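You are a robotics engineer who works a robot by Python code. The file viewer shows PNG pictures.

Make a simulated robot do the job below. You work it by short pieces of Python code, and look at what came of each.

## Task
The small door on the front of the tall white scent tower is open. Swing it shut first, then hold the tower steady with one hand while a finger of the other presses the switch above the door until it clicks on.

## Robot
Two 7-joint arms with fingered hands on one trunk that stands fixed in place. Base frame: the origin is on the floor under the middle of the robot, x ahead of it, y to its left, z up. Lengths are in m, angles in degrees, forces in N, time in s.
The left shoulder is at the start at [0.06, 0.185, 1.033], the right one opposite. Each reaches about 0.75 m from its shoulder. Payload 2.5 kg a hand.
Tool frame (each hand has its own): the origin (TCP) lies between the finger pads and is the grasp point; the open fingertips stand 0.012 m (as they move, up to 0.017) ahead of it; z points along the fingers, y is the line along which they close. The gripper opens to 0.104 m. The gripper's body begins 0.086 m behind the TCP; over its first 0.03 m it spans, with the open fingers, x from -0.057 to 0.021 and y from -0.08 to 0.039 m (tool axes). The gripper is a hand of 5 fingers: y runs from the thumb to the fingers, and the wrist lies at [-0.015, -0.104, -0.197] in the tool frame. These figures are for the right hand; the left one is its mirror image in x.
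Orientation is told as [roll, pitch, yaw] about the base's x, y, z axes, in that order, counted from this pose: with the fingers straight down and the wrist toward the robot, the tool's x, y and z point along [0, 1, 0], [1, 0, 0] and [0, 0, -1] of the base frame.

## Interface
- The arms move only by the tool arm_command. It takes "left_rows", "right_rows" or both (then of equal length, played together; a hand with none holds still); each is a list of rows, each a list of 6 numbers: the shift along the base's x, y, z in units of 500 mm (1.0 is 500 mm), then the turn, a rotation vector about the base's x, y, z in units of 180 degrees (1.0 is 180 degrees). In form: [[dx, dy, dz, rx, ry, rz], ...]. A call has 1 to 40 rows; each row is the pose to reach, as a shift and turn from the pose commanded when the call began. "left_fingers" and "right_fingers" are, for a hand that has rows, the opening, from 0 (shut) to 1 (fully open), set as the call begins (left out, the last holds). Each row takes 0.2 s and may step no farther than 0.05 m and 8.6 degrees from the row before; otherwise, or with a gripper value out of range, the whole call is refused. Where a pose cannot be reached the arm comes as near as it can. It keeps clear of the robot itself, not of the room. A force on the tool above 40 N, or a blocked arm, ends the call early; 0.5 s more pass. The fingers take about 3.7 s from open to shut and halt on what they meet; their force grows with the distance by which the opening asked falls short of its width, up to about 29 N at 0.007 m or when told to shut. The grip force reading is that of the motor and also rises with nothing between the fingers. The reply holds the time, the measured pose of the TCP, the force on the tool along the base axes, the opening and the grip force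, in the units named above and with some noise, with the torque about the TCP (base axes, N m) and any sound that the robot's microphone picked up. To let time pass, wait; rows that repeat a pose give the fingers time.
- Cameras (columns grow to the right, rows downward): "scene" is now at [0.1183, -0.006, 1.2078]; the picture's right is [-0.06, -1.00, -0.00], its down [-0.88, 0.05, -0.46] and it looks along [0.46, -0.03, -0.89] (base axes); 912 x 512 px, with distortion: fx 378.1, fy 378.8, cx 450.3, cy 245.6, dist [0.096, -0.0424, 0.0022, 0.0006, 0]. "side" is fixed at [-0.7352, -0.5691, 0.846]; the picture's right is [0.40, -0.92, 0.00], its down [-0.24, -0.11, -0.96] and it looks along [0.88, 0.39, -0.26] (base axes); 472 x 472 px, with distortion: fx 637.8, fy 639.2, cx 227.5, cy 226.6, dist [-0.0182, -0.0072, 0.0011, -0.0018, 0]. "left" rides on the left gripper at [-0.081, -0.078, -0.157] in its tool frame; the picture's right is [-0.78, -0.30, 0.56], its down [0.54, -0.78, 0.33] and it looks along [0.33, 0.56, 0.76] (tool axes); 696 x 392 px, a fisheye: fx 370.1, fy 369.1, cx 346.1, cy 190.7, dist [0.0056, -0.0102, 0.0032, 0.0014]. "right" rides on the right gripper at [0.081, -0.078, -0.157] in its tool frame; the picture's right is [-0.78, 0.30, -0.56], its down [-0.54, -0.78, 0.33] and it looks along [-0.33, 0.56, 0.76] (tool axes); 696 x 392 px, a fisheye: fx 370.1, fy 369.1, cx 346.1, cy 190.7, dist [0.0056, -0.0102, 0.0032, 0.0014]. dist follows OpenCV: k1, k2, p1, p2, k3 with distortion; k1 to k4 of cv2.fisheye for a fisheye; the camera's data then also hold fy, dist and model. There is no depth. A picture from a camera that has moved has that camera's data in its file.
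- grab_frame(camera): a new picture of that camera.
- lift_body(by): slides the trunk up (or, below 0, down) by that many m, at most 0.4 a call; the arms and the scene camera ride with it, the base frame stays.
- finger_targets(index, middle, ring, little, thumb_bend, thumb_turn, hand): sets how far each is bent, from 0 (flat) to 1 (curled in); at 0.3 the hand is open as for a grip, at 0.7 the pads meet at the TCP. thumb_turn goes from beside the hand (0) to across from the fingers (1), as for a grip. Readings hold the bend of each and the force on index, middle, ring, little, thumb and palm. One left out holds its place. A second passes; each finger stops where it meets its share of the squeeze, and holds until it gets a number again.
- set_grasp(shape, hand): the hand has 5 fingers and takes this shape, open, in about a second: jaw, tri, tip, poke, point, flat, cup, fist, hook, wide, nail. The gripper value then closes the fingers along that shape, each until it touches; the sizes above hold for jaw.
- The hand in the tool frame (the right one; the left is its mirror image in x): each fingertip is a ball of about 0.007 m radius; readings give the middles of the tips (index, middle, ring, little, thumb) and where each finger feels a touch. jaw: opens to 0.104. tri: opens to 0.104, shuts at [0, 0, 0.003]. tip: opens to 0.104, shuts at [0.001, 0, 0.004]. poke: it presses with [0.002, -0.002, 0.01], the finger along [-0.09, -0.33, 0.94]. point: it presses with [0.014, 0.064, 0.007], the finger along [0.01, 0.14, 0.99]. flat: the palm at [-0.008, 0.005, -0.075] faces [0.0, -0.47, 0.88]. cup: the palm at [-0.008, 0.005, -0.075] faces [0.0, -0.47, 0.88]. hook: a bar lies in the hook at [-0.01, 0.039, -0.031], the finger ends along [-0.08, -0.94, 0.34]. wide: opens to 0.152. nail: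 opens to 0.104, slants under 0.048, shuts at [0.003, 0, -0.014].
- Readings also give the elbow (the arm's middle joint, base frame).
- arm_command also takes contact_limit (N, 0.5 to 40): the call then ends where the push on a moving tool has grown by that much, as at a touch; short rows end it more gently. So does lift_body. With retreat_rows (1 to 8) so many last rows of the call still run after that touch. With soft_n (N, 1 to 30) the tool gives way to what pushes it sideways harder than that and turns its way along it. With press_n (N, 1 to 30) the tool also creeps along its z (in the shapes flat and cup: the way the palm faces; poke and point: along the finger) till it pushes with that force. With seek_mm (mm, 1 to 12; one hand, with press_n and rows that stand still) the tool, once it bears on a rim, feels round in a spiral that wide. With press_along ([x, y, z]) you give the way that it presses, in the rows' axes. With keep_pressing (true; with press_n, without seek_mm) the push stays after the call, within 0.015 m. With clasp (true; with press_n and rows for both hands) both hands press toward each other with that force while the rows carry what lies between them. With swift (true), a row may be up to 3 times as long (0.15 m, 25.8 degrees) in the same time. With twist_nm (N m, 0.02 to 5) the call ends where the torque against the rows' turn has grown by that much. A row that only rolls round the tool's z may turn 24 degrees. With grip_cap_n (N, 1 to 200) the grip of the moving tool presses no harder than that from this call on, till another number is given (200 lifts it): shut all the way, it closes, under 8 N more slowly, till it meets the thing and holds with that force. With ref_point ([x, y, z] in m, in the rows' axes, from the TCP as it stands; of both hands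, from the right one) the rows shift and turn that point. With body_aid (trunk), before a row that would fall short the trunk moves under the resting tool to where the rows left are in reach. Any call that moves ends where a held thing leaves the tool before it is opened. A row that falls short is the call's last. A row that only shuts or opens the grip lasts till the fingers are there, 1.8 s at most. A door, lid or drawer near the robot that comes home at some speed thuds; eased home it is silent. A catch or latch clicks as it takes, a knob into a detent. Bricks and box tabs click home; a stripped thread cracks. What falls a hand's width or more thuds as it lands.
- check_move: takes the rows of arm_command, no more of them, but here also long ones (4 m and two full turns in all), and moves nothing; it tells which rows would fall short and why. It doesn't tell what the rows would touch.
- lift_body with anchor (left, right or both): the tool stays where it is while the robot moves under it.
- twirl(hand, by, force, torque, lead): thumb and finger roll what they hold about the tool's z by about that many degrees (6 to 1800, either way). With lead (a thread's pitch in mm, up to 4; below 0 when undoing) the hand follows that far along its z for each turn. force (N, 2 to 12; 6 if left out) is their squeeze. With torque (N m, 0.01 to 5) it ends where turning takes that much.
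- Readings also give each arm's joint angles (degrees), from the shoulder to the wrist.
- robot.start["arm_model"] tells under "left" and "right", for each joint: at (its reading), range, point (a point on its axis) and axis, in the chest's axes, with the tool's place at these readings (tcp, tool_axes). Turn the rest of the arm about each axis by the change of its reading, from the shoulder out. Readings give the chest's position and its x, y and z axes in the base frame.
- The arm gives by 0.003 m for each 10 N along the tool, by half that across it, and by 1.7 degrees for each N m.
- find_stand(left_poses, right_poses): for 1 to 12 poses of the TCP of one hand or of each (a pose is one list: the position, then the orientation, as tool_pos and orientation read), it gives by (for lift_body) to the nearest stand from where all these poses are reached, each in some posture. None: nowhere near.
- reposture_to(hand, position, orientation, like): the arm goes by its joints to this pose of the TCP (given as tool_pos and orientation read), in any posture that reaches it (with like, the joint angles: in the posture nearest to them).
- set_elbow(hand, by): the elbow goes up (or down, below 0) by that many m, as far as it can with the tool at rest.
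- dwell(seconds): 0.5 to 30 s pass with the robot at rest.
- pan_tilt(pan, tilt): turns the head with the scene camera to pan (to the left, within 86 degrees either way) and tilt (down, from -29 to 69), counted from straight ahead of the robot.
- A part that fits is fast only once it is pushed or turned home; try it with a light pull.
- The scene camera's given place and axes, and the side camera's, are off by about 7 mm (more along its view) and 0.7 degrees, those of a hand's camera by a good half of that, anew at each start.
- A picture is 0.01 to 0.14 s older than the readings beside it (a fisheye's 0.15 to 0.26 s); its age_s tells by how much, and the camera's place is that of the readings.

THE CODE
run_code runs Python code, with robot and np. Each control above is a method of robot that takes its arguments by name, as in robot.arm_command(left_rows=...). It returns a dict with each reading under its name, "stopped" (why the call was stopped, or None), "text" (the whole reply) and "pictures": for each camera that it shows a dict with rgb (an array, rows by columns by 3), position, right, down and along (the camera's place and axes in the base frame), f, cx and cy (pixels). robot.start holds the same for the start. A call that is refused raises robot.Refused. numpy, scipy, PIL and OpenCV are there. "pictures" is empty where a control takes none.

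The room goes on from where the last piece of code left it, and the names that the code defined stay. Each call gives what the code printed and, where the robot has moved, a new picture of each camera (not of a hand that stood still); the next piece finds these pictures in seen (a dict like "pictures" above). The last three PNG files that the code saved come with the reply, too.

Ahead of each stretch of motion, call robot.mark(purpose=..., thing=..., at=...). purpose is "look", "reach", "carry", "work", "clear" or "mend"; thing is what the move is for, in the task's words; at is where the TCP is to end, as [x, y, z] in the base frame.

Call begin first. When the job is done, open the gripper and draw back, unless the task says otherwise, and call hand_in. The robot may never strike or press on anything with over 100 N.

Request:
begin()

```text
The code runs in /workdir/runs/start0.
t: 0.0
left_tool_pos: [0.2641, 0.0069, 0.6652]
left_orientation: [0.1, 0.0, 0.1]
left_ft_force: [-0.9, -0.7, 0.8]
left_wrist_torque: [0.01, 0.01, -0.01]
left_width: 0.1038
left_finger_force: 0.1
left_shape: jaw
left_bend: [0.3, 0.3, 0.3, 0.3, 0.3, 0.97]
left_finger forces: [0.0, 0.0, 0.1, 0.0, 0.1, 0.0]
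left_fingertips: [[-0.0055, 0.0575, 0.0032], [0.0102, 0.059, 0.004], [0.0281, 0.0601, 0.0004], [0.0431, 0.0569, -0.0191], [0.0006, -0.0587, 0.0014]]
left_joint angles: [-19.9, 2.8, -47.9, 130.7, -37.3, -85.1, 36.7]
left_elbow: [-0.0209, 0.1854, 0.7736]
right_tool_pos: [0.257, -0.3508, 0.705]
right_orientation: [0.0, 0.1, 0.1]
right_ft_force: [-0.2, 0.1, 0.3]
right_wrist_torque: [-0.01, 0.03, 0.03]
right_width: 0.1036
right_finger_force: 0.1
right_shape: jaw
right_bend: [0.3, 0.3, 0.3, 0.3, 0.3, 0.97]
right_finger forces: [0.0, 0.0, 0.0, 0.0, 0.0, 0.0]
right_fingertips: [[0.0053, 0.058, 0.0029], [-0.0115, 0.0586, 0.0036], [-0.0282, 0.0589, 0.0009], [-0.0428, 0.0567, -0.0193], [-0.0001, -0.0592, 0.0016]]
right_joint angles: [-53.3, 34.8, 42.2, 134.4, 52.2, -57.8, 0.4]
right_elbow: [-0.1027, -0.3517, 0.8919]
trunk travel left (down, up): [-0.588, 0.262]
chest position: [0.0008, -0.0007, 1.0315]
chest axes: [[1.0, 0.0004, -0.0005], [-0.0004, 1.0, 0.0016], [0.0005, -0.0016, 1.0]]
head pan, tilt: [-3.5, 62.3]
at 0 s; pictures: scene, right, left, side
```

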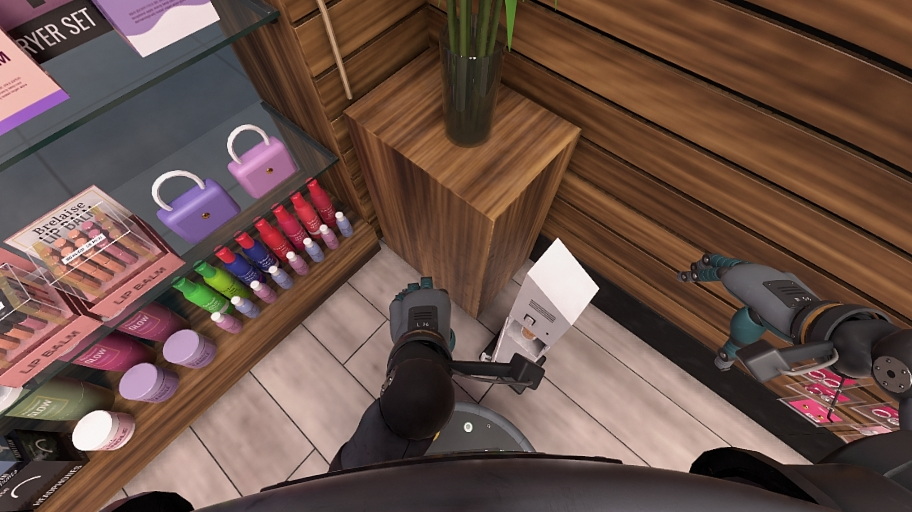

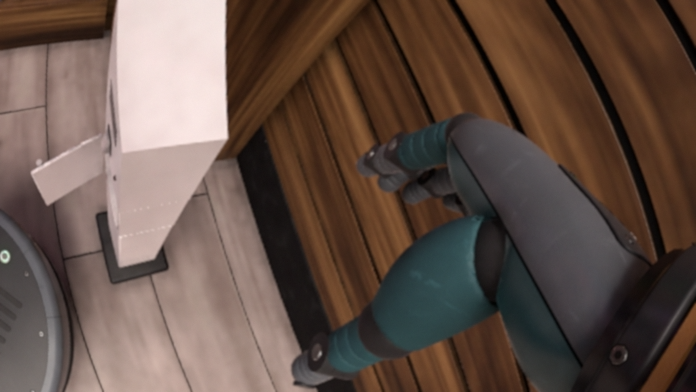

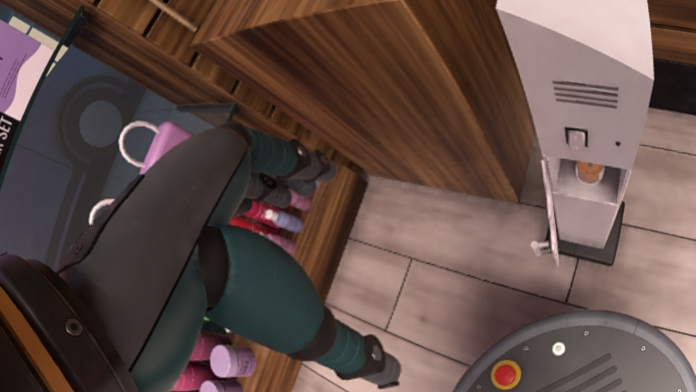

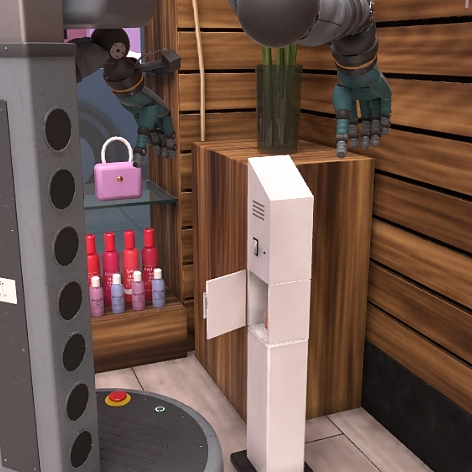

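```python
import numpy as np, cv2
from PIL import Image
S=robot.start
print(S.keys())
P=S['pictures']
for k,v in P.items():
    print(k,{a:(b if a!='rgb' else b.shape) for a,b in v.items()})
print(S['arm_model'])
def crop(p,x0,y0,x1,y1,s,name,grid=True):
    im=p['rgb'][y0:y1,x0:x1]
    im=cv2.resize(np.ascontiguousarray(im),None,fx=s,fy=s,interpolation=cv2.INTER_CUBIC)
    if grid:
        st=10 if s>=6 else 20
        for x in range((x0//st+1)*st,x1,st):
            X=int((x-x0+.5)*s); cv2.line(im,(X,0),(X,8),(0,255,0),1); cv2.putText(im,str(x),(X-12,20),0,0.35,(0,255,0),1)
        for y in range((y0//st+1)*st,y1,st):
            Y=int((y-y0+.5)*s); cv2.line(im,(0,Y),(8,Y),(0,255,0),1); cv2.putText(im,str(y),(10,Y+4),0,0.35,(0,255,0),1)
    Image.fromarray(im).save(name)
crop(P['scene'],460,220,620,400,6,'a.png')
crop(P['left'],480,0,680,290,4,'b.png')
crop(P['side'],190,140,330,360,5,'c.png')
```

```text
dict_keys(['stopped', 'text', 't', 'left_tool_pos', 'left_orientation', 'left_ft_force', 'left_wrist_torque', 'left_width', 'left_finger_force', 'left_shape', 'left_bend', 'left_finger forces', 'left_fingertips', 'left_joint angles', 'left_elbow', 'right_tool_pos', 'right_orientation', 'right_ft_force', 'right_wrist_torque', 'right_width', 'right_finger_force', 'right_shape', 'right_bend', 'right_finger forces', 'right_fingertips', 'right_joint angles', 'right_elbow', 'trunk travel left (down, up)', 'chest position', 'chest axes', 'head pan, tilt', 'pictures', 'arm_model'])
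scene {'position': array([ 0.1183, -0.006 ,  1.2078]), 'right': array([-0.0605, -0.9982, -0.0016]), 'down': array([-0.8838,  0.0543, -0.4646]), 'along': array([ 0.4638, -0.0267, -0.8855]), 'f': 378.1, 'cx': 450.3, 'cy': 245.6, 'fy': 378.8, 'dist': array([ 0.096 , -0.0424,  0.0022,  0.0006,  0.    ]), 'model': 'radial', 'age_s': 0.042, 'rgb': (512, 912, 3)}
right {'position': array([ 0.1794, -0.2679,  0.8631]), 'right': array([ 0.2974, -0.7752,  0.5574]), 'down': array([-0.7764, -0.5362, -0.3313]), 'along': array([ 0.5556, -0.3341, -0.7614]), 'f': 370.1, 'cx': 346.1, 'cy': 190.7, 'fy': 369.1, 'dist': array([ 0.0056, -0.0102,  0.0032,  0.0014]), 'model': 'fisheye', 'age_s': 0.2, 'rgb': (392, 696, 3)}
left {'position': array([ 0.1861, -0.0739,  0.8218]), 'right': array([-0.2949, -0.7763, -0.5571]), 'down': array([-0.7777,  0.5337, -0.3322]), 'along': array([ 0.5553,  0.3353, -0.7611]), 'f': 370.1, 'cx': 346.1, 'cy': 190.7, 'fy': 369.1, 'dist': array([ 0.0056, -0.0102,  0.0032,  0.0014]), 'model': 'fisheye', 'age_s': 0.191, 'rgb': (392, 696, 3)}
side {'position': array([-0.7352, -0.5691,  0.846 ]), 'right': array([ 0.4007, -0.9162,  0.    ]), 'down': array([-0.2414, -0.1056, -0.9647]), 'along': array([ 0.8838,  0.3866, -0.2635]), 'f': 637.8, 'cx': 227.5, 'cy': 226.6, 'fy': 639.2, 'dist': array([-0.0182, -0.0072,  0.0011, -0.0018,  0.    ]), 'model': 'radial', 'age_s': 0.056, 'rgb': (472, 472, 3)}
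{'left': {'at': [-19.93, 2.79, -47.93, 130.65, -37.33, -85.07, 36.66], 'range': [[-66.0, 170.0], [-23.0, 147.0], [-147.0, 147.0], [2.0, 144.0], [-164.0, 164.0], [-115.0, 115.0], [-172.0, 172.0]], 'point': [[0.0595, 0.1265, -0.0002], [0.0595, 0.1867, -0.0003], [0.0319, 0.1905, -0.0764], [-0.02, 0.1846, -0.2591], [0.0392, 0.1272, -0.243], [0.1589, 0.0243, -0.1712], [0.192, 0.0242, -0.2151]], 'axis': [[0.0, -1.0, 0.0016], [0.9403, -0.0005, -0.3404], [0.34, -0.0472, 0.9392], [-0.7092, -0.6688, 0.2231], [-0.6901, 0.5936, -0.414], [-0.4763, -0.8032, -0.3578], [-0.6022, 0.0015, 0.7984]], 'slides': [False, False, False, False, False, False, False], 'tcp': [0.2634, 0.0089, -0.3684], 'tool_axes': [[-0.0005, 1.0, -0.0022], [1.0, 0.0005, 0.0005], [0.0005, -0.0022, -1.0]]}, 'right': {'at': [-53.32, 34.8, 42.2, 134.43, 52.19, -57.78, 0.37], 'range': [[-66.0, 170.0], [-23.0, 147.0], [-147.0, 147.0], [2.0, 144.0], [-164.0, 164.0], [-115.0, 115.0], [-172.0, 172.0]], 'point': [[0.0595, -0.1231, 0.0002], [0.0595, -0.1833, 0.0003], [0.0061, -0.2296, -0.0394], [-0.1033, -0.3487, -0.1393], [-0.0209, -0.3641, -0.1446], [0.1519, -0.3631, -0.1302], [0.185, -0.3633, -0.1741]], 'axis': [[0.0, -1.0, 0.0016], [-0.5977, 0.0013, 0.8017], [-0.6583, -0.5716, -0.4899], [-0.0625, -0.607, 0.7922], [0.9965, 0.0059, 0.0831], [0.0052, -1.0, 0.0081], [0.6017, -0.0034, -0.7987]], 'slides': [False, False, False, False, False, False, False], 'tcp': [0.2563, -0.3489, -0.3275], 'tool_axes': [[-0.0001, 1.0, -0.0043], [1.0, 0.0001, -0.0002], [-0.0002, -0.0043, -1.0]]}}
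at 0 s; pictures: a.png, b.png, c.png
```

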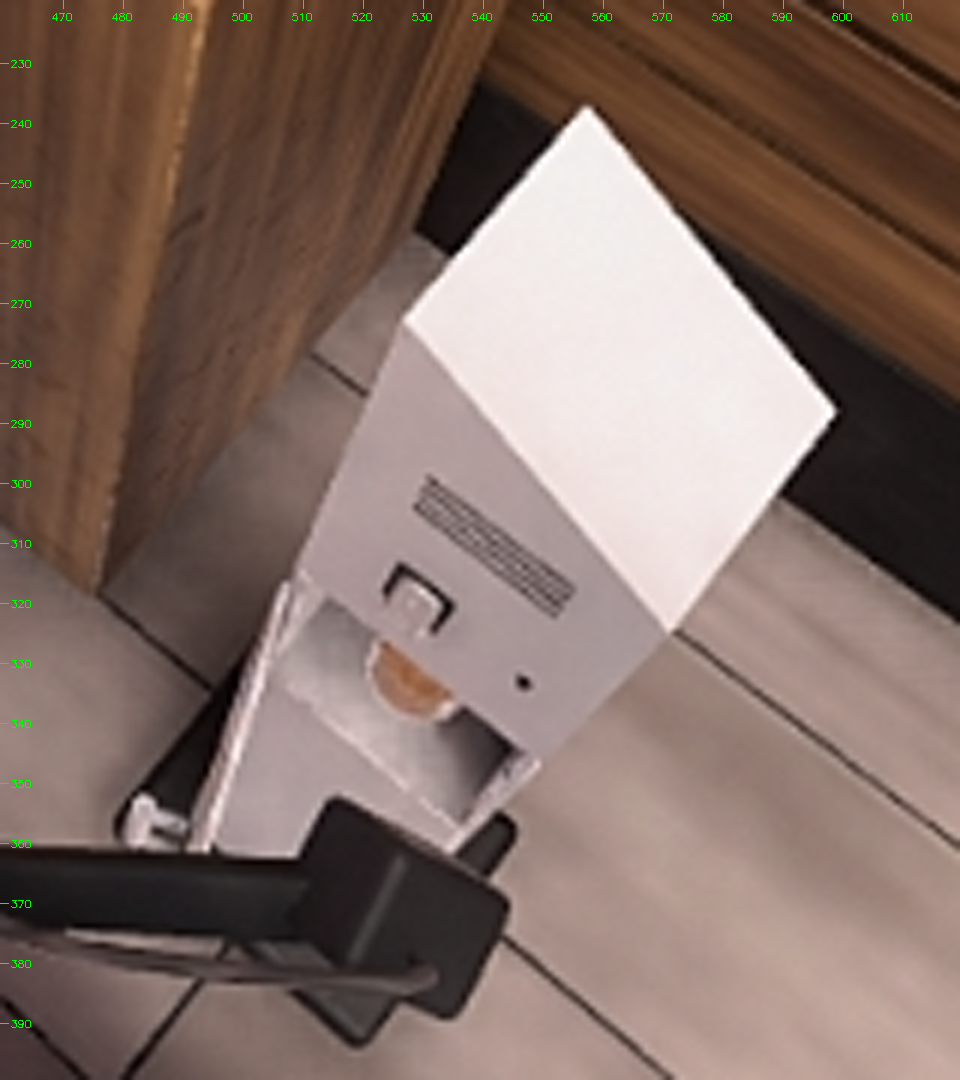

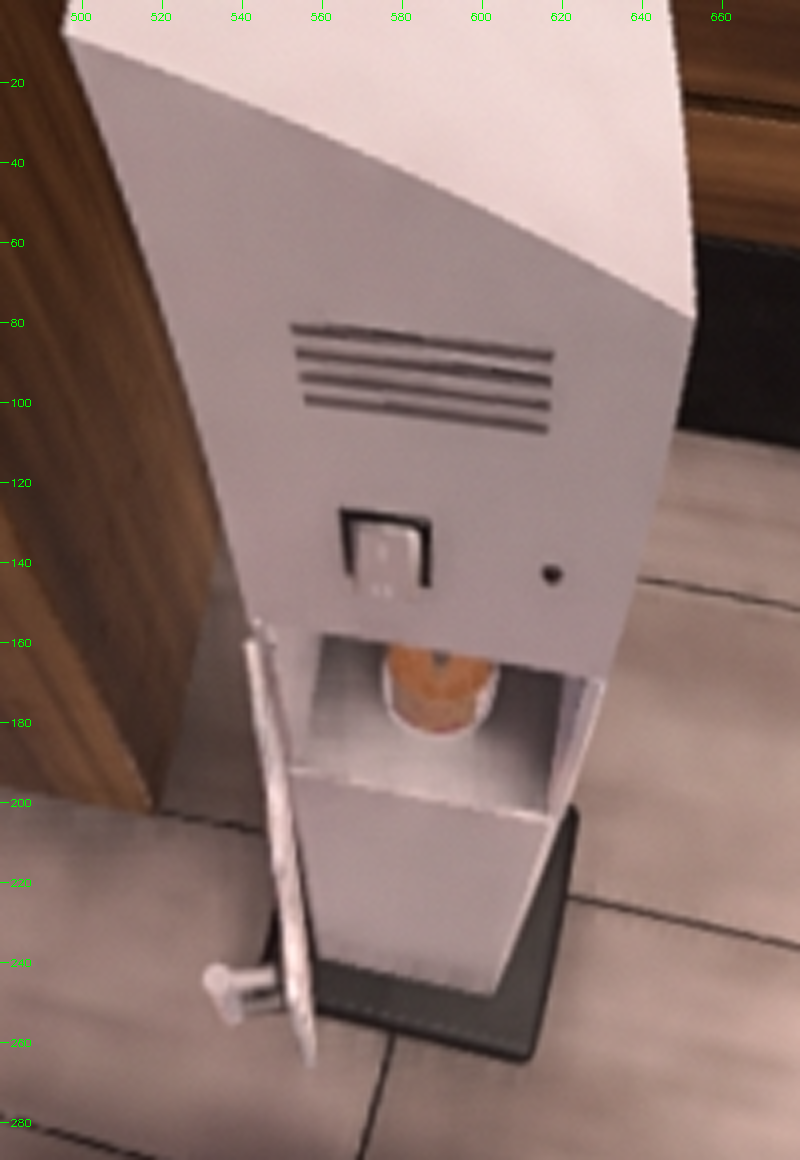

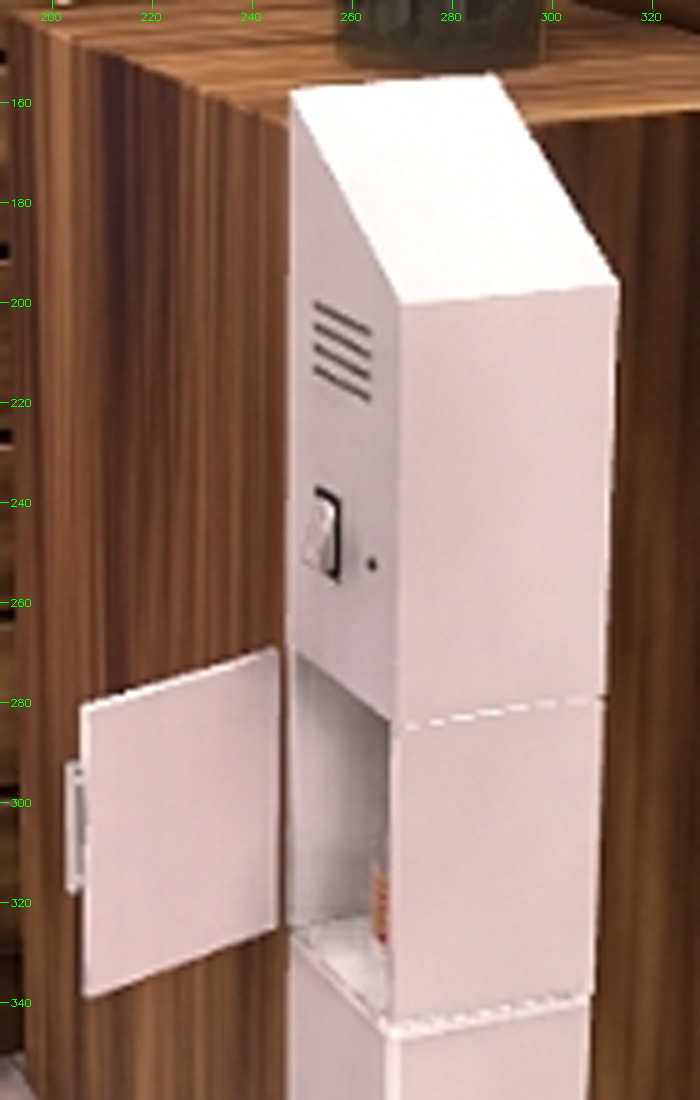

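```python
def ray(p,u,v):
    K=np.array([[p['f'],0,p['cx']],[0,p['fy'],p['cy']],[0,0,1.]])
    pt=np.array([[[u,v]]],float)
    if p['model']=='fisheye': n=cv2.fisheye.undistortPoints(pt,K,np.array(p['dist'],float).reshape(4,1))[0,0]
    else: n=cv2.undistortPointsIter(pt,K,np.array(p['dist'],float),None,None,(3,100,1e-9))[0,0]
    d=p['right']*n[0]+p['down']*n[1]+p['along']
    return np.array(p['position']),d/np.linalg.norm(d)
def proj(p,X):
    X=np.atleast_2d(X).astype(float)
    K=np.array([[p['f'],0,p['cx']],[0,p['fy'],p['cy']],[0,0,1.]])
    R=np.array([p['right'],p['down'],p['along']])
    c=(X-p['position'])@R.T
    if p['model']=='fisheye': o=cv2.fisheye.projectPoints(c[None],np.zeros(3),np.zeros(3),K,np.array(p['dist'],float).reshape(4,1))[0][0]
    else: o=cv2.projectPoints(c,np.zeros(3),np.zeros(3),K,np.array(p['dist'],float))[0][:,0]
    return o
def tri(obs):
    A=np.zeros((3,3));b=np.zeros(3);rs=[]
    for p,u,v in obs:
        o,d=ray(p,u,v);M=np.eye(3)-np.outer(d,d);A+=M;b+=M@o;rs.append((o,M))
    X=np.linalg.solve(A,b)
    return X.round(4),[round(float(np.linalg.norm(M@(X-o))),4) for o,M in rs]
def onz(p,u,v,z):
    o,d=ray(p,u,v);return (o+d*(z-o[2])/d[2]).round(4)
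sc=lambda x,y:(P['scene'],460+x/6-.5,220+y/6-.5)
lf=lambda x,y:(P['left'],480+x/4-.5,y/4-.5)
sd=lambda x,y:(P['side'],190+x/5-.5,140+y/5-.5)
pts={'topFL':[sc(405,320),lf(63,34),sd(291,91)],
'topFR':[sc(671,632),lf(696,318),sd(400,304),(P['right'],120.5,152)],
'topBR':[sc(838,410),sd(619,283),(P['right'],227,138)],
'topBL':[sc(588,104),sd(495,74)],
'led':[sc(523,682),lf(552,574),sd(372,565)],
'cavTR':[sc(541,765),lf(606,680),sd(393,727)],
'cavBR':[lf(552,820),sd(390,1033)],
'doorhingeTop':[sc(286,583),lf(250,641),sd(276,649)],
'doorfreeTop':[sd(83,708),(P['right'],30,173)],
'swTL':[sc(400,563),lf(339,508),sd(316,486)],
'swTR':[sc(456,604),lf(431,518),sd(340,499)],
}
for k,o in pts.items(): print(k,tri(o))
crop(P['right'],10,0,250,300,4,'a.png')
crop(P['left'],550,115,630,165,14,'b.png')
crop(P['side'],240,228,275,265,24,'c.png')
```

```text
topFL (array([ 0.3499, -0.1377,  0.6608]), [0.0019, 0.0026, 0.0032])
topFR (array([ 0.2802, -0.2067,  0.6026]), [0.0029, 0.0019, 0.004, 0.0035])
topBR (array([ 0.3419, -0.2669,  0.6018]), [0.003, 0.003, 0.0031])
topBL (array([ 0.4088, -0.1967,  0.6613]), [0.0022, 0.0022])
led (array([ 0.294 , -0.1934,  0.5004]), [0.002, 0.0014, 0.003])
cavTR (array([ 0.2805, -0.2079,  0.4455]), [0.0029, 0.0015, 0.0036])
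cavBR (array([ 0.2846, -0.2052,  0.3226]), [0.0013, 0.0013])
doorhingeTop (array([ 0.3469, -0.1344,  0.4433]), [0.002, 0.0018, 0.0024])
doorfreeTop (array([ 0.2605, -0.089 ,  0.4412]), [0.0016, 0.0016])
swTL (array([ 0.3294, -0.1577,  0.5165]), [0.0023, 0.0021, 0.0032])
swTR (array([ 0.3149, -0.1729,  0.5171]), [0.0021, 0.0017, 0.0032])
at 0 s; pictures: a.png, b.png, c.png
```

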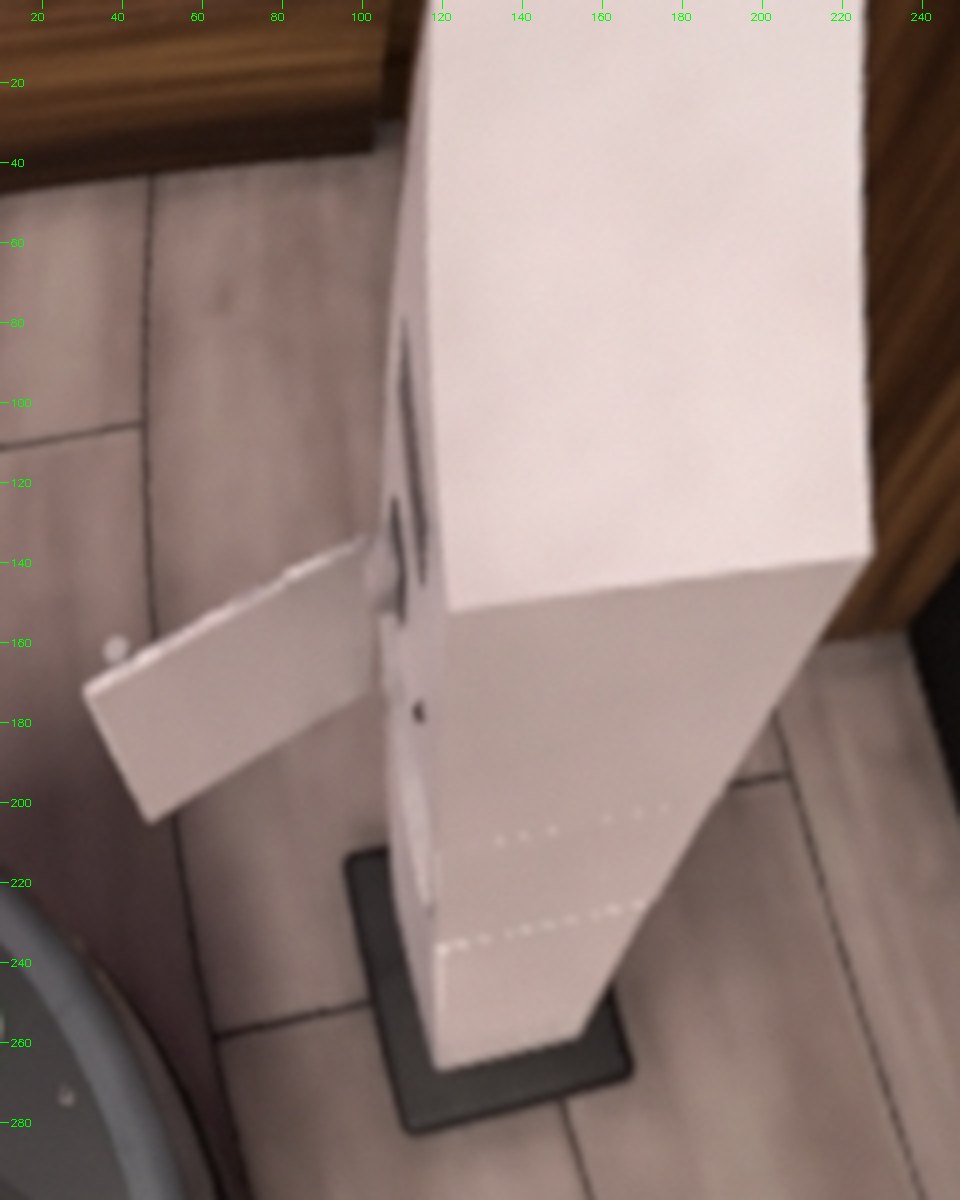

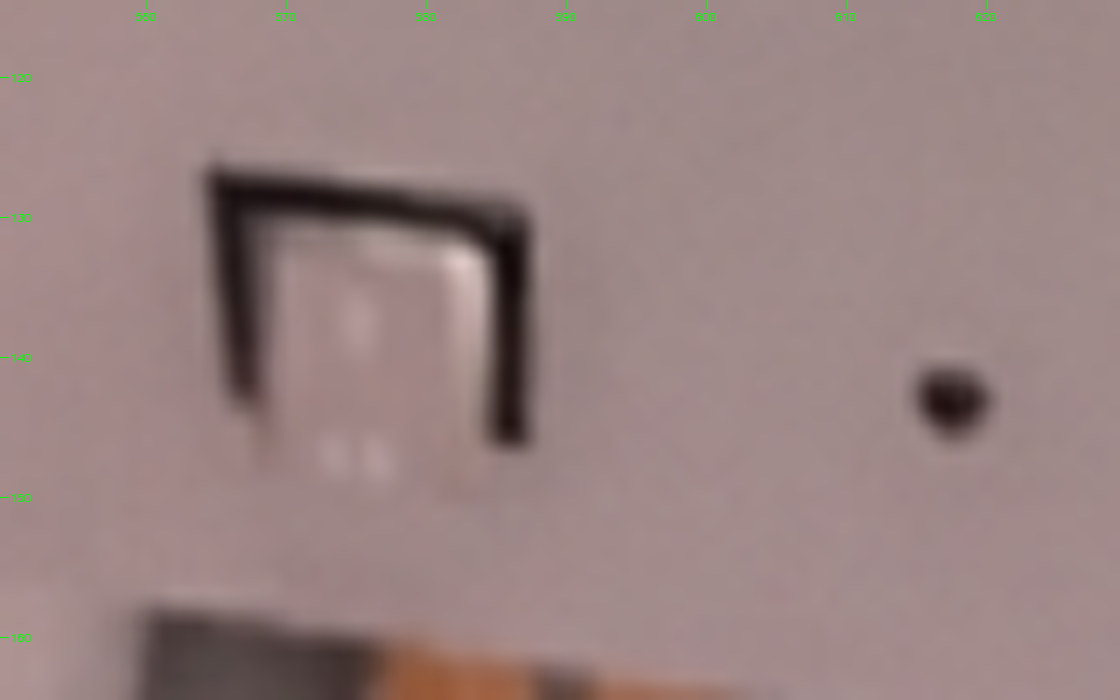

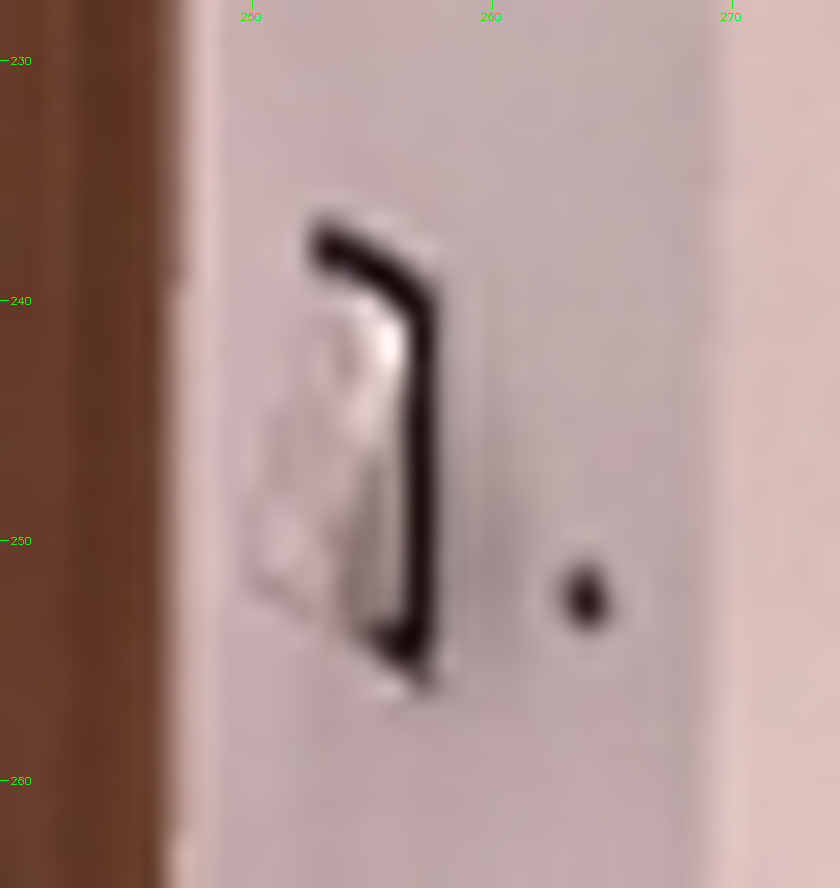

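```python
def avg(cam,n=6):
    fs=[robot.grab_frame(camera=cam) for i in range(n)]
    ps=[f['pictures'][cam] for f in fs]
    p=dict(ps[-1]);p['rgb']=np.mean([q['rgb'] for q in ps],0).round().astype(np.uint8)
    for k in ['position','right','down','along']: p[k]=np.mean([q[k] for q in ps],0)
    return p
P0={c:avg(c,4) for c in ['scene','left','right','side']}
rt=lambda x,y:(P['right'],10+x/4-.5,y/4-.5)
print('handle top',tri([lf(217,977),rt(116,650),sd(75,764)]))
print('handle bot',tri([lf(234,1015),sd(76,889),sc(143,803)]))
print('door free top',tri([lf(311,1064),rt(85,690),sd(83,708)]))
print('door free bot',tri([rt(150,825),sd(87,997)]))
print('ped near top',tri([(P['scene'],494,221),(P['side'],263,166)]))
print('ped left top',tri([(P['scene'],344,111),(P['side'],193,142)]))
print('ped right top',tri([(P['scene'],581,129),(P['side'],376,158)]))
print('ped floor',onz(P['scene'],476,319,0),onz(P['scene'],380,240,0),onz(P['scene'],529,258,0))
print('wall',onz(P['scene'],600,308,0),onz(P['scene'],760,435,0))
print('base green',tri([(P['scene'],468,427),(P['side'],160,409),(P['left'],559,349),(P['right'],4,256)]))
print('glass corner',tri([(P['scene'],338,158),(P['side'],176,198),(P['left'],236,105)]))
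print('foot',tri([rt(410,1135),lf(530,1062)]), onz(*rt(635,1075),0.01),onz(*rt(345,858),0.01))
def enh(p,x0,y0,x1,y1,s,name,lo=None,hi=None):
    im=p['rgb'][y0:y1,x0:x1].astype(float).mean(2)
    lo=np.percentile(im,15) if lo is None else lo; hi=np.percentile(im,99.5) if hi is None else hi
    im=np.clip((im-lo+10)/(hi-lo+10),0,1)*255
    Image.fromarray(cv2.resize(im.astype(np.uint8),None,fx=s,fy=s,interpolation=cv2.INTER_CUBIC)).save(name)
enh(P0['left'],558,120,595,156,20,'a.png')
enh(P0['scene'],518,308,542,332,30,'b.png')
enh(P0['side'],248,232,268,262,24,'c.png')
```

```text
handle top (array([ 0.2834, -0.0767,  0.41  ]), [0.0024, 0.0023, 0.0013])
handle bot (array([ 0.2865, -0.0806,  0.3589]), [0.0043, 0.0057, 0.0096])
door free top (array([ 0.2529, -0.0906,  0.4441]), [0.0093, 0.0081, 0.0034])
door free bot (array([ 0.2596, -0.0913,  0.3261]), [0.0004, 0.0004])
ped near top (array([ 0.4762, -0.112 ,  0.6188]), [0.0065, 0.0065])
ped left top (array([0.7613, 0.183 , 0.6192]), [0.0012, 0.0012])
ped right top (array([ 0.68  , -0.3086,  0.6201]), [0.0011, 0.0011])
ped floor [ 0.4767 -0.1097  0.    ] [0.7895 0.2107 0.    ] [ 0.6848 -0.3167  0.    ]
wall [ 0.492  -0.5167  0.    ] [ 0.117  -0.8538  0.    ]
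base green (array([ 0.1605, -0.0432,  0.2234]), [0.0046, 0.0019, 0.0014, 0.0043])
glass corner (array([0.7719, 0.2401, 0.4637]), [0.0031, 0.0043, 0.0032])
foot (array([ 0.2465, -0.2086,  0.0092]), [0.0002, 0.0002]) [ 0.3438 -0.3038  0.01  ] [ 0.3581 -0.0962  0.01  ]
at 0 s; pictures: a.png, b.png, c.png
```

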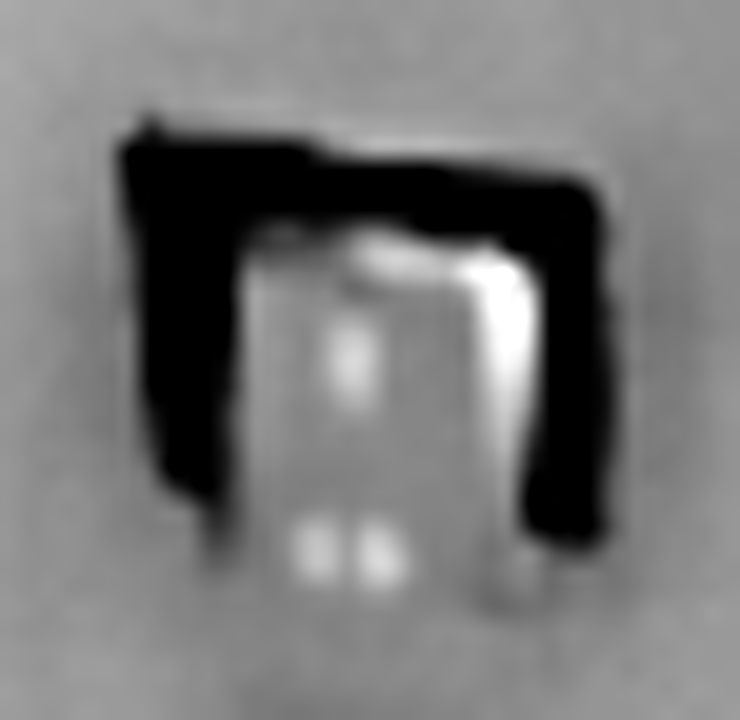

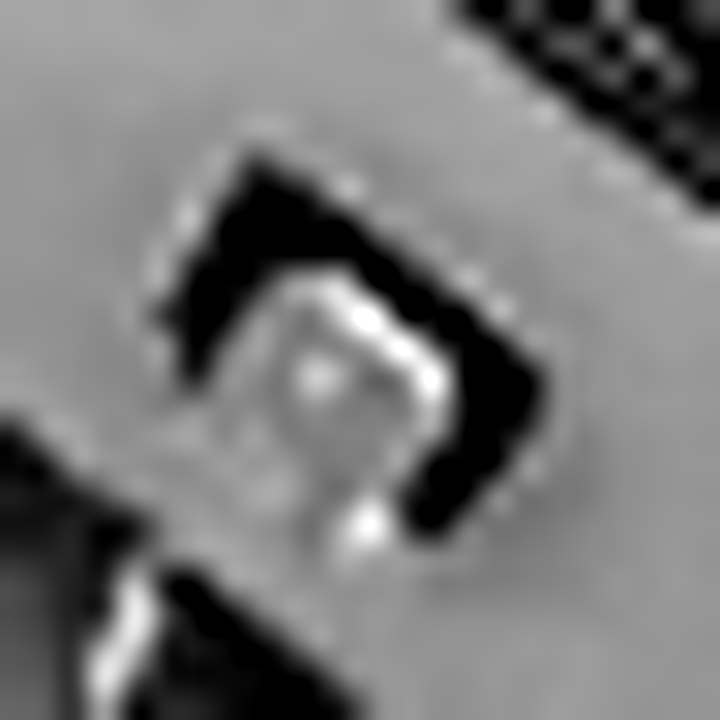

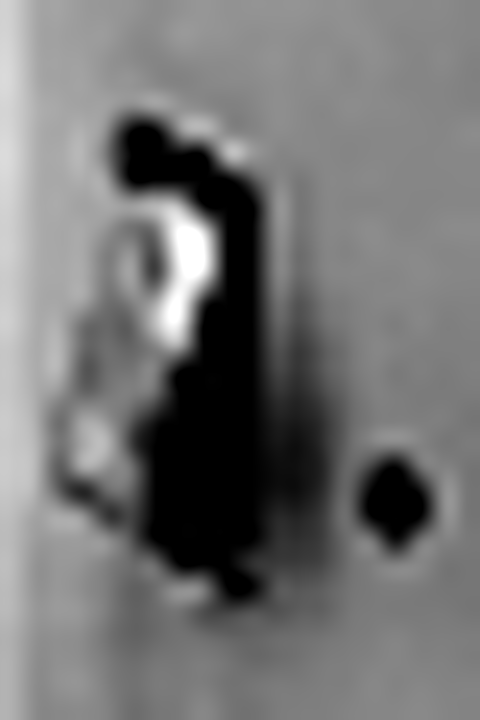

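```python
from scipy.spatial.transform import Rotation as Rot, Slerp
from scipy.optimize import least_squares
np.set_printoptions(precision=4,suppress=True)
R0=np.array([[0,1,0],[1,0,0],[0,0,-1.]]).T
def RM(o): return Rot.from_euler('xyz',o,degrees=True).as_matrix()@R0
def ORI(R): return Rot.from_matrix(R@R0.T).as_euler('xyz',degrees=True)
C0=np.array([0.315,-0.172,0]);A=np.array([1,1,0])/2**.5;N=np.array([-1,1,0])/2**.5;Z=np.array([0,0,1.])
def W(a,b,z): return C0+a*A+b*N+z*Z
def T(X): X=np.array(X)-C0; return np.array([X@A,X@N,X@Z])
for k,o in pts.items(): print(k,T(tri(o)[0]))
tipL=np.array([-0.014,0.063,0.0])
def doorpt(th,r,off,z,h=(0.049,0.004)):
    t=np.radians(th);return W(h[0]-r*np.cos(t)+off*np.sin(t),h[1]+r*np.sin(t)+off*np.cos(t),z)
def Lpose(tip,h,t):
    o=[0,-(90-t),h];return tip-RM(o)@tipL,RM(o)
def Rpose(p,t): return p,RM([90-t,0,-45])
def fk(hand,q):
    m=S['arm_model'][hand];R=np.eye(3);t=np.zeros(3);ps=[]
    for i in range(7):
        p=np.array(m['point'][i]);ps.append(R@p+t)
        r=Rot.from_rotvec(np.array(m['axis'][i])*np.radians(q[i]-m['at'][i])).as_matrix()
        t=t+R@(p-r@p);R=R@r
    return R@np.array(m['tcp'])+t,R@np.array(m['tool_axes']).T,np.array(ps)
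def ik(hand,p,R,q0,cz):
    m=S['arm_model'][hand];rg=np.array(m['range']);c=np.array([0,0,cz])
    def f(q):
        a,b,_=fk(hand,q);return np.r_[(a+c-p)*1000,Rot.from_matrix(b@R.T).as_rotvec()*200,(q-q0)*0.02]
    s=least_squares(f,np.clip(q0,rg[:,0]+1,rg[:,1]-1),bounds=(rg[:,0],rg[:,1]))
    return s.x,np.linalg.norm(s.fun[:6]),fk(hand,s.x)[2]+c
LP=[Lpose(doorpt(72,0.075,0.035,0.435),-65,42),Lpose(doorpt(0,0.08,0.009,0.43),-48,40),Lpose(W(0.01,0.014,0.492),-45,35)]
RP=[Rpose(W(-0.09,-0.043,0.585),15),Rpose(W(-0.03,-0.043,0.57),15)]
for by in [-0.12,-0.16,-0.2]:
    print(by)
    for hand,PP in [('left',LP),('right',RP)]:
        q=np.array(S[hand+'_joint angles'])
        for p,R in PP:
            q,e,ps=ik(hand,p,R,q,1.0315+by);print(hand,q.round(0),round(e,2),'elb',ps[3].round(2),'wr',ps[5].round(2))
fl=lambda PP:[list(map(float,np.r_[p,ORI(R)])) for p,R in PP]
print(robot.find_stand(left_poses=fl(LP),right_poses=fl(RP))['text'])
```

```text
topFL [ 0.0489 -0.0004  0.6608]
topFR [-0.0491  0.0001  0.6026]
topBR [-0.0481 -0.0861  0.6018]
topBL [ 0.0489 -0.0838  0.6613]
led [-0.03   -0.0003  0.5004]
cavTR [-0.0498 -0.001   0.4455]
cavBR [-0.045  -0.002   0.3226]
doorhingeTop [0.0491 0.004  0.4433]
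doorfreeTop [0.0202 0.0972 0.4412]
swTL [ 0.0203 -0.0001  0.5165]
swTR [-0.0007 -0.0006  0.5171]
-0.12
left [  1.  16. -45.  50. -25.  53.  27.] 0.07 elb [0.08 0.25 0.65] wr [0.21 0.18 0.44]
left [ -6.  -9. -33.  34. -19.  51.  -0.] 0.02 elb [0.05 0.13 0.65] wr [0.13 0.03 0.43]
left [-14.  -1. -34.  61. -18.  42.   6.] 0.01 elb [0.01 0.17 0.65] wr [0.15 0.05 0.47]
right [-37. -12.  46. 112. 102. -54. -14.] 0.02 elb [-0.09 -0.14  0.69] wr [ 0.07 -0.33  0.62]
right [-32. -16.  39. 112.  93. -48. -15.] 0.0 elb [-0.07 -0.12  0.68] wr [ 0.11 -0.29  0.61]
-0.16
left [ -3.  24. -46.  69. -26.  43.  33.] 0.05 elb [0.06 0.28 0.62] wr [0.21 0.18 0.44]
left [-16.  -4. -34.  59. -24.  38.   6.] 0.01 elb [0.   0.16 0.61] wr [0.13 0.03 0.43]
left [-19.   2. -34.  77. -23.  32.  10.] 0.01 elb [-0.01  0.18  0.61] wr [0.15 0.05 0.47]
right [-41. -10.  45. 122. 101. -50.  -5.] 0.01 elb [-0.11 -0.15  0.66] wr [ 0.07 -0.33  0.62]
right [-36. -14.  36. 122.  89. -45.  -4.] 0.0 elb [-0.08 -0.13  0.65] wr [ 0.11 -0.29  0.61]
-0.2
left [ -5.  30. -46.  84. -26.  34.  38.] 0.04 elb [0.05 0.31 0.59] wr [0.21 0.18 0.44]
left [-21.  -1. -36.  76. -28.  28.  12.] 0.01 elb [-0.02  0.17  0.57] wr [0.13 0.03 0.43]
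left [-23.   4. -36.  90. -27.  23.  16.] 0.0 elb [-0.03  0.19  0.58] wr [0.15 0.05 0.47]
right [-46.  -7.  46. 131.  99. -47.   4.] 0.01 elb [-0.12 -0.16  0.63] wr [ 0.07 -0.33  0.62]
right [-39. -12.  35. 131.  83. -43.   8.] 0.01 elb [-0.1  -0.14  0.61] wr [ 0.11 -0.29  0.61]
by: -0.2
at 0 s; pictures: scene, side
```

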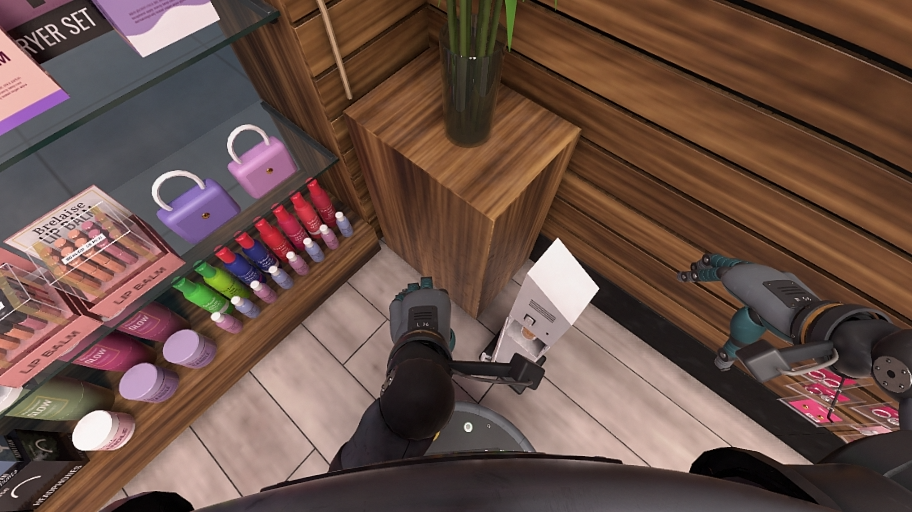

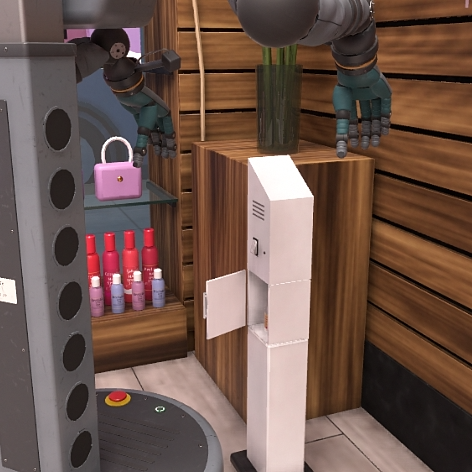

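```python
pre=Lpose(doorpt(72,0.075,0.032,0.432),-65,42)
robot.mark(purpose='reach',thing='small door of the scent tower',at=[float(x) for x in pre[0]])
r=robot.lift_body(by=-0.16);print(r['stopped'])
r=robot.set_grasp(shape='point',hand='left');print(r['text'])
last=r
```

```text
None
t: 4.0
left_tool_pos: [0.2627, 0.0068, 0.5046]
left_orientation: [0.1, 0.0, 0.1]
left_ft_force: [0.0, -0.2, 0.3]
left_wrist_torque: [0.01, 0.02, 0.02]
left_width: 0.0003
left_finger_force: 0.1
left_shape: point
left_bend: [0.28, 0.96, 0.97, 0.96, 1.0, 0.61]
left_finger forces: [0.1, 0.0, 0.0, 0.0, 0.0, 0.0]
left_fingertips: [[-0.0143, 0.0629, -0.0003], [0.0098, -0.0084, -0.0503], [0.0241, -0.0099, -0.0592], [0.0394, -0.0109, -0.061], [-0.0181, 0.0323, -0.0275]]
left_joint angles: [-19.9, 2.8, -48.0, 130.6, -37.4, -85.2, 36.7]
left_elbow: [-0.0201, 0.1858, 0.6139]
right_tool_pos: [0.2576, -0.3526, 0.5432]
right_orientation: [0.1, 0.1, 0.1]
right_ft_force: [-0.7, -0.8, 0.1]
right_wrist_torque: [0.01, -0.02, -0.02]
right_width: 0.1036
right_finger_force: 0.0
right_shape: jaw
right_bend: [0.3, 0.3, 0.3, 0.3, 0.3, 0.97]
right_finger forces: [0.0, 0.0, 0.1, 0.1, 0.0, 0.0]
right_fingertips: [[0.0053, 0.058, 0.0029], [-0.0115, 0.0586, 0.0036], [-0.0282, 0.0589, 0.0009], [-0.0428, 0.0567, -0.0193], [-0.0001, -0.0592, 0.0016]]
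right_joint angles: [-53.2, 34.8, 42.2, 134.3, 52.3, -57.9, 0.2]
right_elbow: [-0.1046, -0.3505, 0.7345]
trunk travel left (down, up): [-0.428, 0.422]
chest position: [0.001, -0.0016, 0.8728]
chest axes: [[1.0, 0.0, -0.0005], [0.0, 1.0, 0.0016], [0.0005, -0.0016, 1.0]]
head pan, tilt: [-3.5, 62.3]
at 4 s; pictures: scene, right, left, side
```

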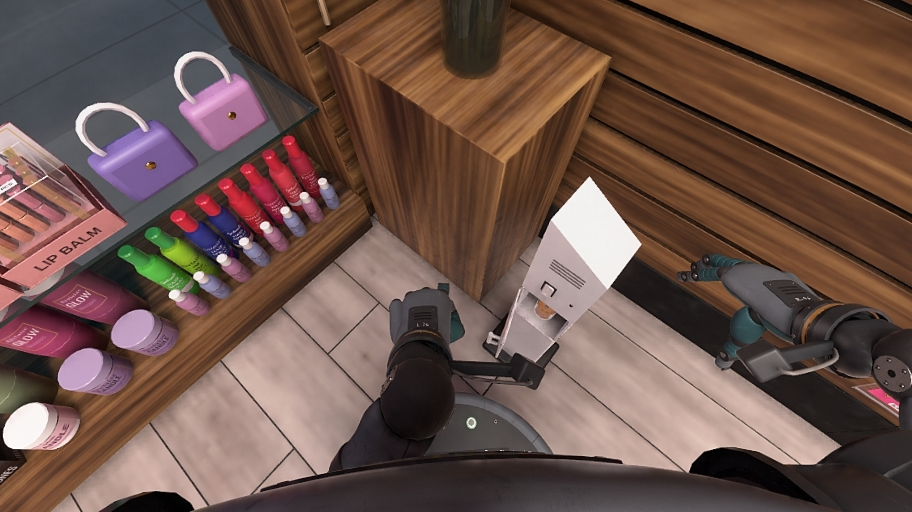

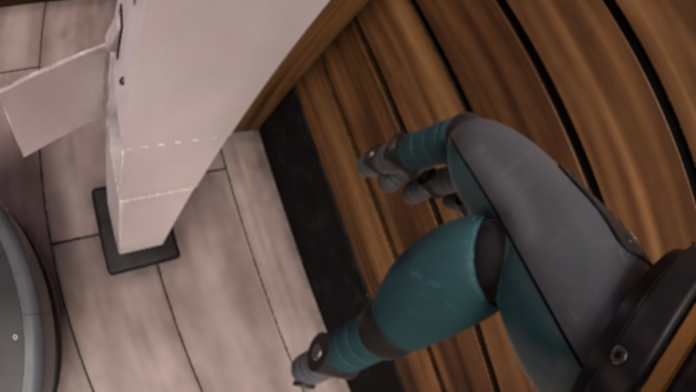

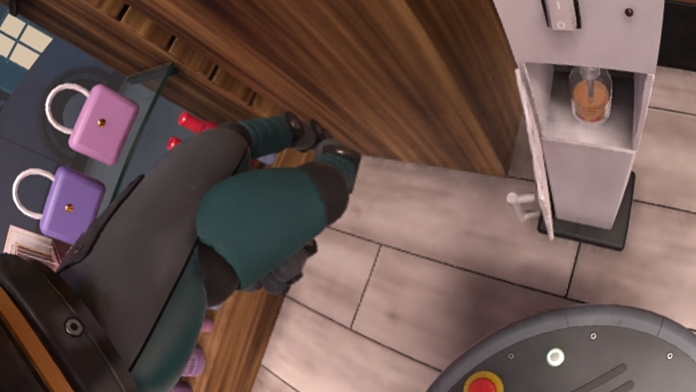

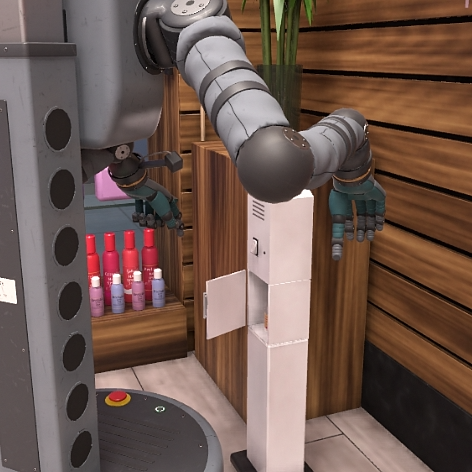

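```python
P1={c:avg(c,4) for c in ['scene','left','right']}
crop(P1['left'],490,0,690,260,5,'a.png')
crop(P1['right'],90,0,140,100,10,'b.png')
crop(P1['scene'],480,170,650,380,5,'c.png')
def cur(hand,r=None):
    r=r or last;return np.array(r[hand+'_tool_pos']),RM(r[hand+'_orientation'])
cmd={h:cur(h) for h in ['left','right']}
def mkrows(hand,poses):
    p0,Rc=cmd[hand]
    return [[float(x) for x in np.r_[(p-p0)/0.5,Rot.from_matrix(R@Rc.T).as_rotvec()/np.pi]] for p,R in poses]
def path(a,b,n,via=None,ease=True):
    sl=Slerp([0,1],Rot.from_matrix([a[1],b[1]]));out=[]
    for i in range(1,n+1):
        s=i/n
        if ease: s=0.5*s+0.5*(3*s*s-2*s**3)
        p=a[0]*(1-s)+b[0]*s if via is None else a[0]*(1-s)**2+2*s*(1-s)*via+b[0]*s*s
        out.append((p,sl(s).as_matrix()))
    return out
pp=path(cmd['left'],pre,14,via=pre[0]+np.array([0.0,0.04,0.04]))
for p,R in pp: print(p,T(p+R@tipL),T(p+R@[-0.018,0.032,-0.0275]),p+R@[-0.081,-0.078,-0.157])
print(robot.check_move(left_rows=mkrows('left',pp))['text'])
```

```text
[0.2649 0.0072 0.4978] [0.1235 0.1062 0.5001] [0.0994 0.1273 0.5267] [ 0.1785 -0.0673  0.6537]
[0.2677 0.0074 0.4892] [0.1222 0.1028 0.4946] [0.0992 0.1266 0.5198] [ 0.1707 -0.0574  0.6431]
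[0.2708 0.0073 0.4793] [0.1201 0.099  0.4884] [0.0985 0.1258 0.5118] [ 0.162  -0.0453  0.6299]
[0.2741 0.0067 0.4685] [0.117  0.0953 0.4818] [0.0974 0.1252 0.5031] [ 0.1532 -0.0312  0.6142]
[0.2772 0.0055 0.4572] [0.1128 0.0918 0.475 ] [0.0957 0.1248 0.4938] [ 0.145  -0.0158  0.5964]
[0.2801 0.0035 0.446 ] [0.1075 0.0888 0.4685] [0.0933 0.1246 0.4844] [0.1381 0.0006 0.5767]
[0.2827 0.0008 0.435 ] [0.1014 0.0865 0.4622] [0.0904 0.1245 0.4751] [0.133  0.017  0.5559]
[ 0.2849 -0.0026  0.4247] [0.0946 0.0849 0.4562] [0.0871 0.1247 0.466 ] [0.1299 0.0329 0.5344]
[ 0.2866 -0.0067  0.4153] [0.0873 0.084  0.4508] [0.0834 0.1249 0.4574] [0.1291 0.0476 0.513 ]
[ 0.2878 -0.0111  0.4068] [0.0799 0.0836 0.4458] [0.0796 0.1251 0.4495] [0.1303 0.0606 0.4924]
[ 0.2887 -0.0158  0.3996] [0.0728 0.0837 0.4414] [0.0758 0.1252 0.4424] [0.133  0.0715 0.4735]
[ 0.2891 -0.0204  0.3935] [0.0663 0.0841 0.4375] [0.0722 0.1253 0.4362] [0.1368 0.0801 0.4567]
[ 0.2893 -0.0245  0.3887] [0.0606 0.0847 0.4344] [0.0691 0.1253 0.4312] [0.1409 0.0866 0.4428]
[ 0.2894 -0.0278  0.3852] [0.0563 0.0852 0.432 ] [0.0666 0.1253 0.4274] [0.1446 0.091  0.4323]
every row is in reach
left fingertips at the last pose, as now bent (base frame): [[0.296, -0.071, 0.432], [0.281, 0.017, 0.414], [0.292, 0.029, 0.417], [0.304, 0.037, 0.418], [0.275, -0.037, 0.428]]
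at 4 s; pictures: scene, side, a.png, b.png, c.png
```

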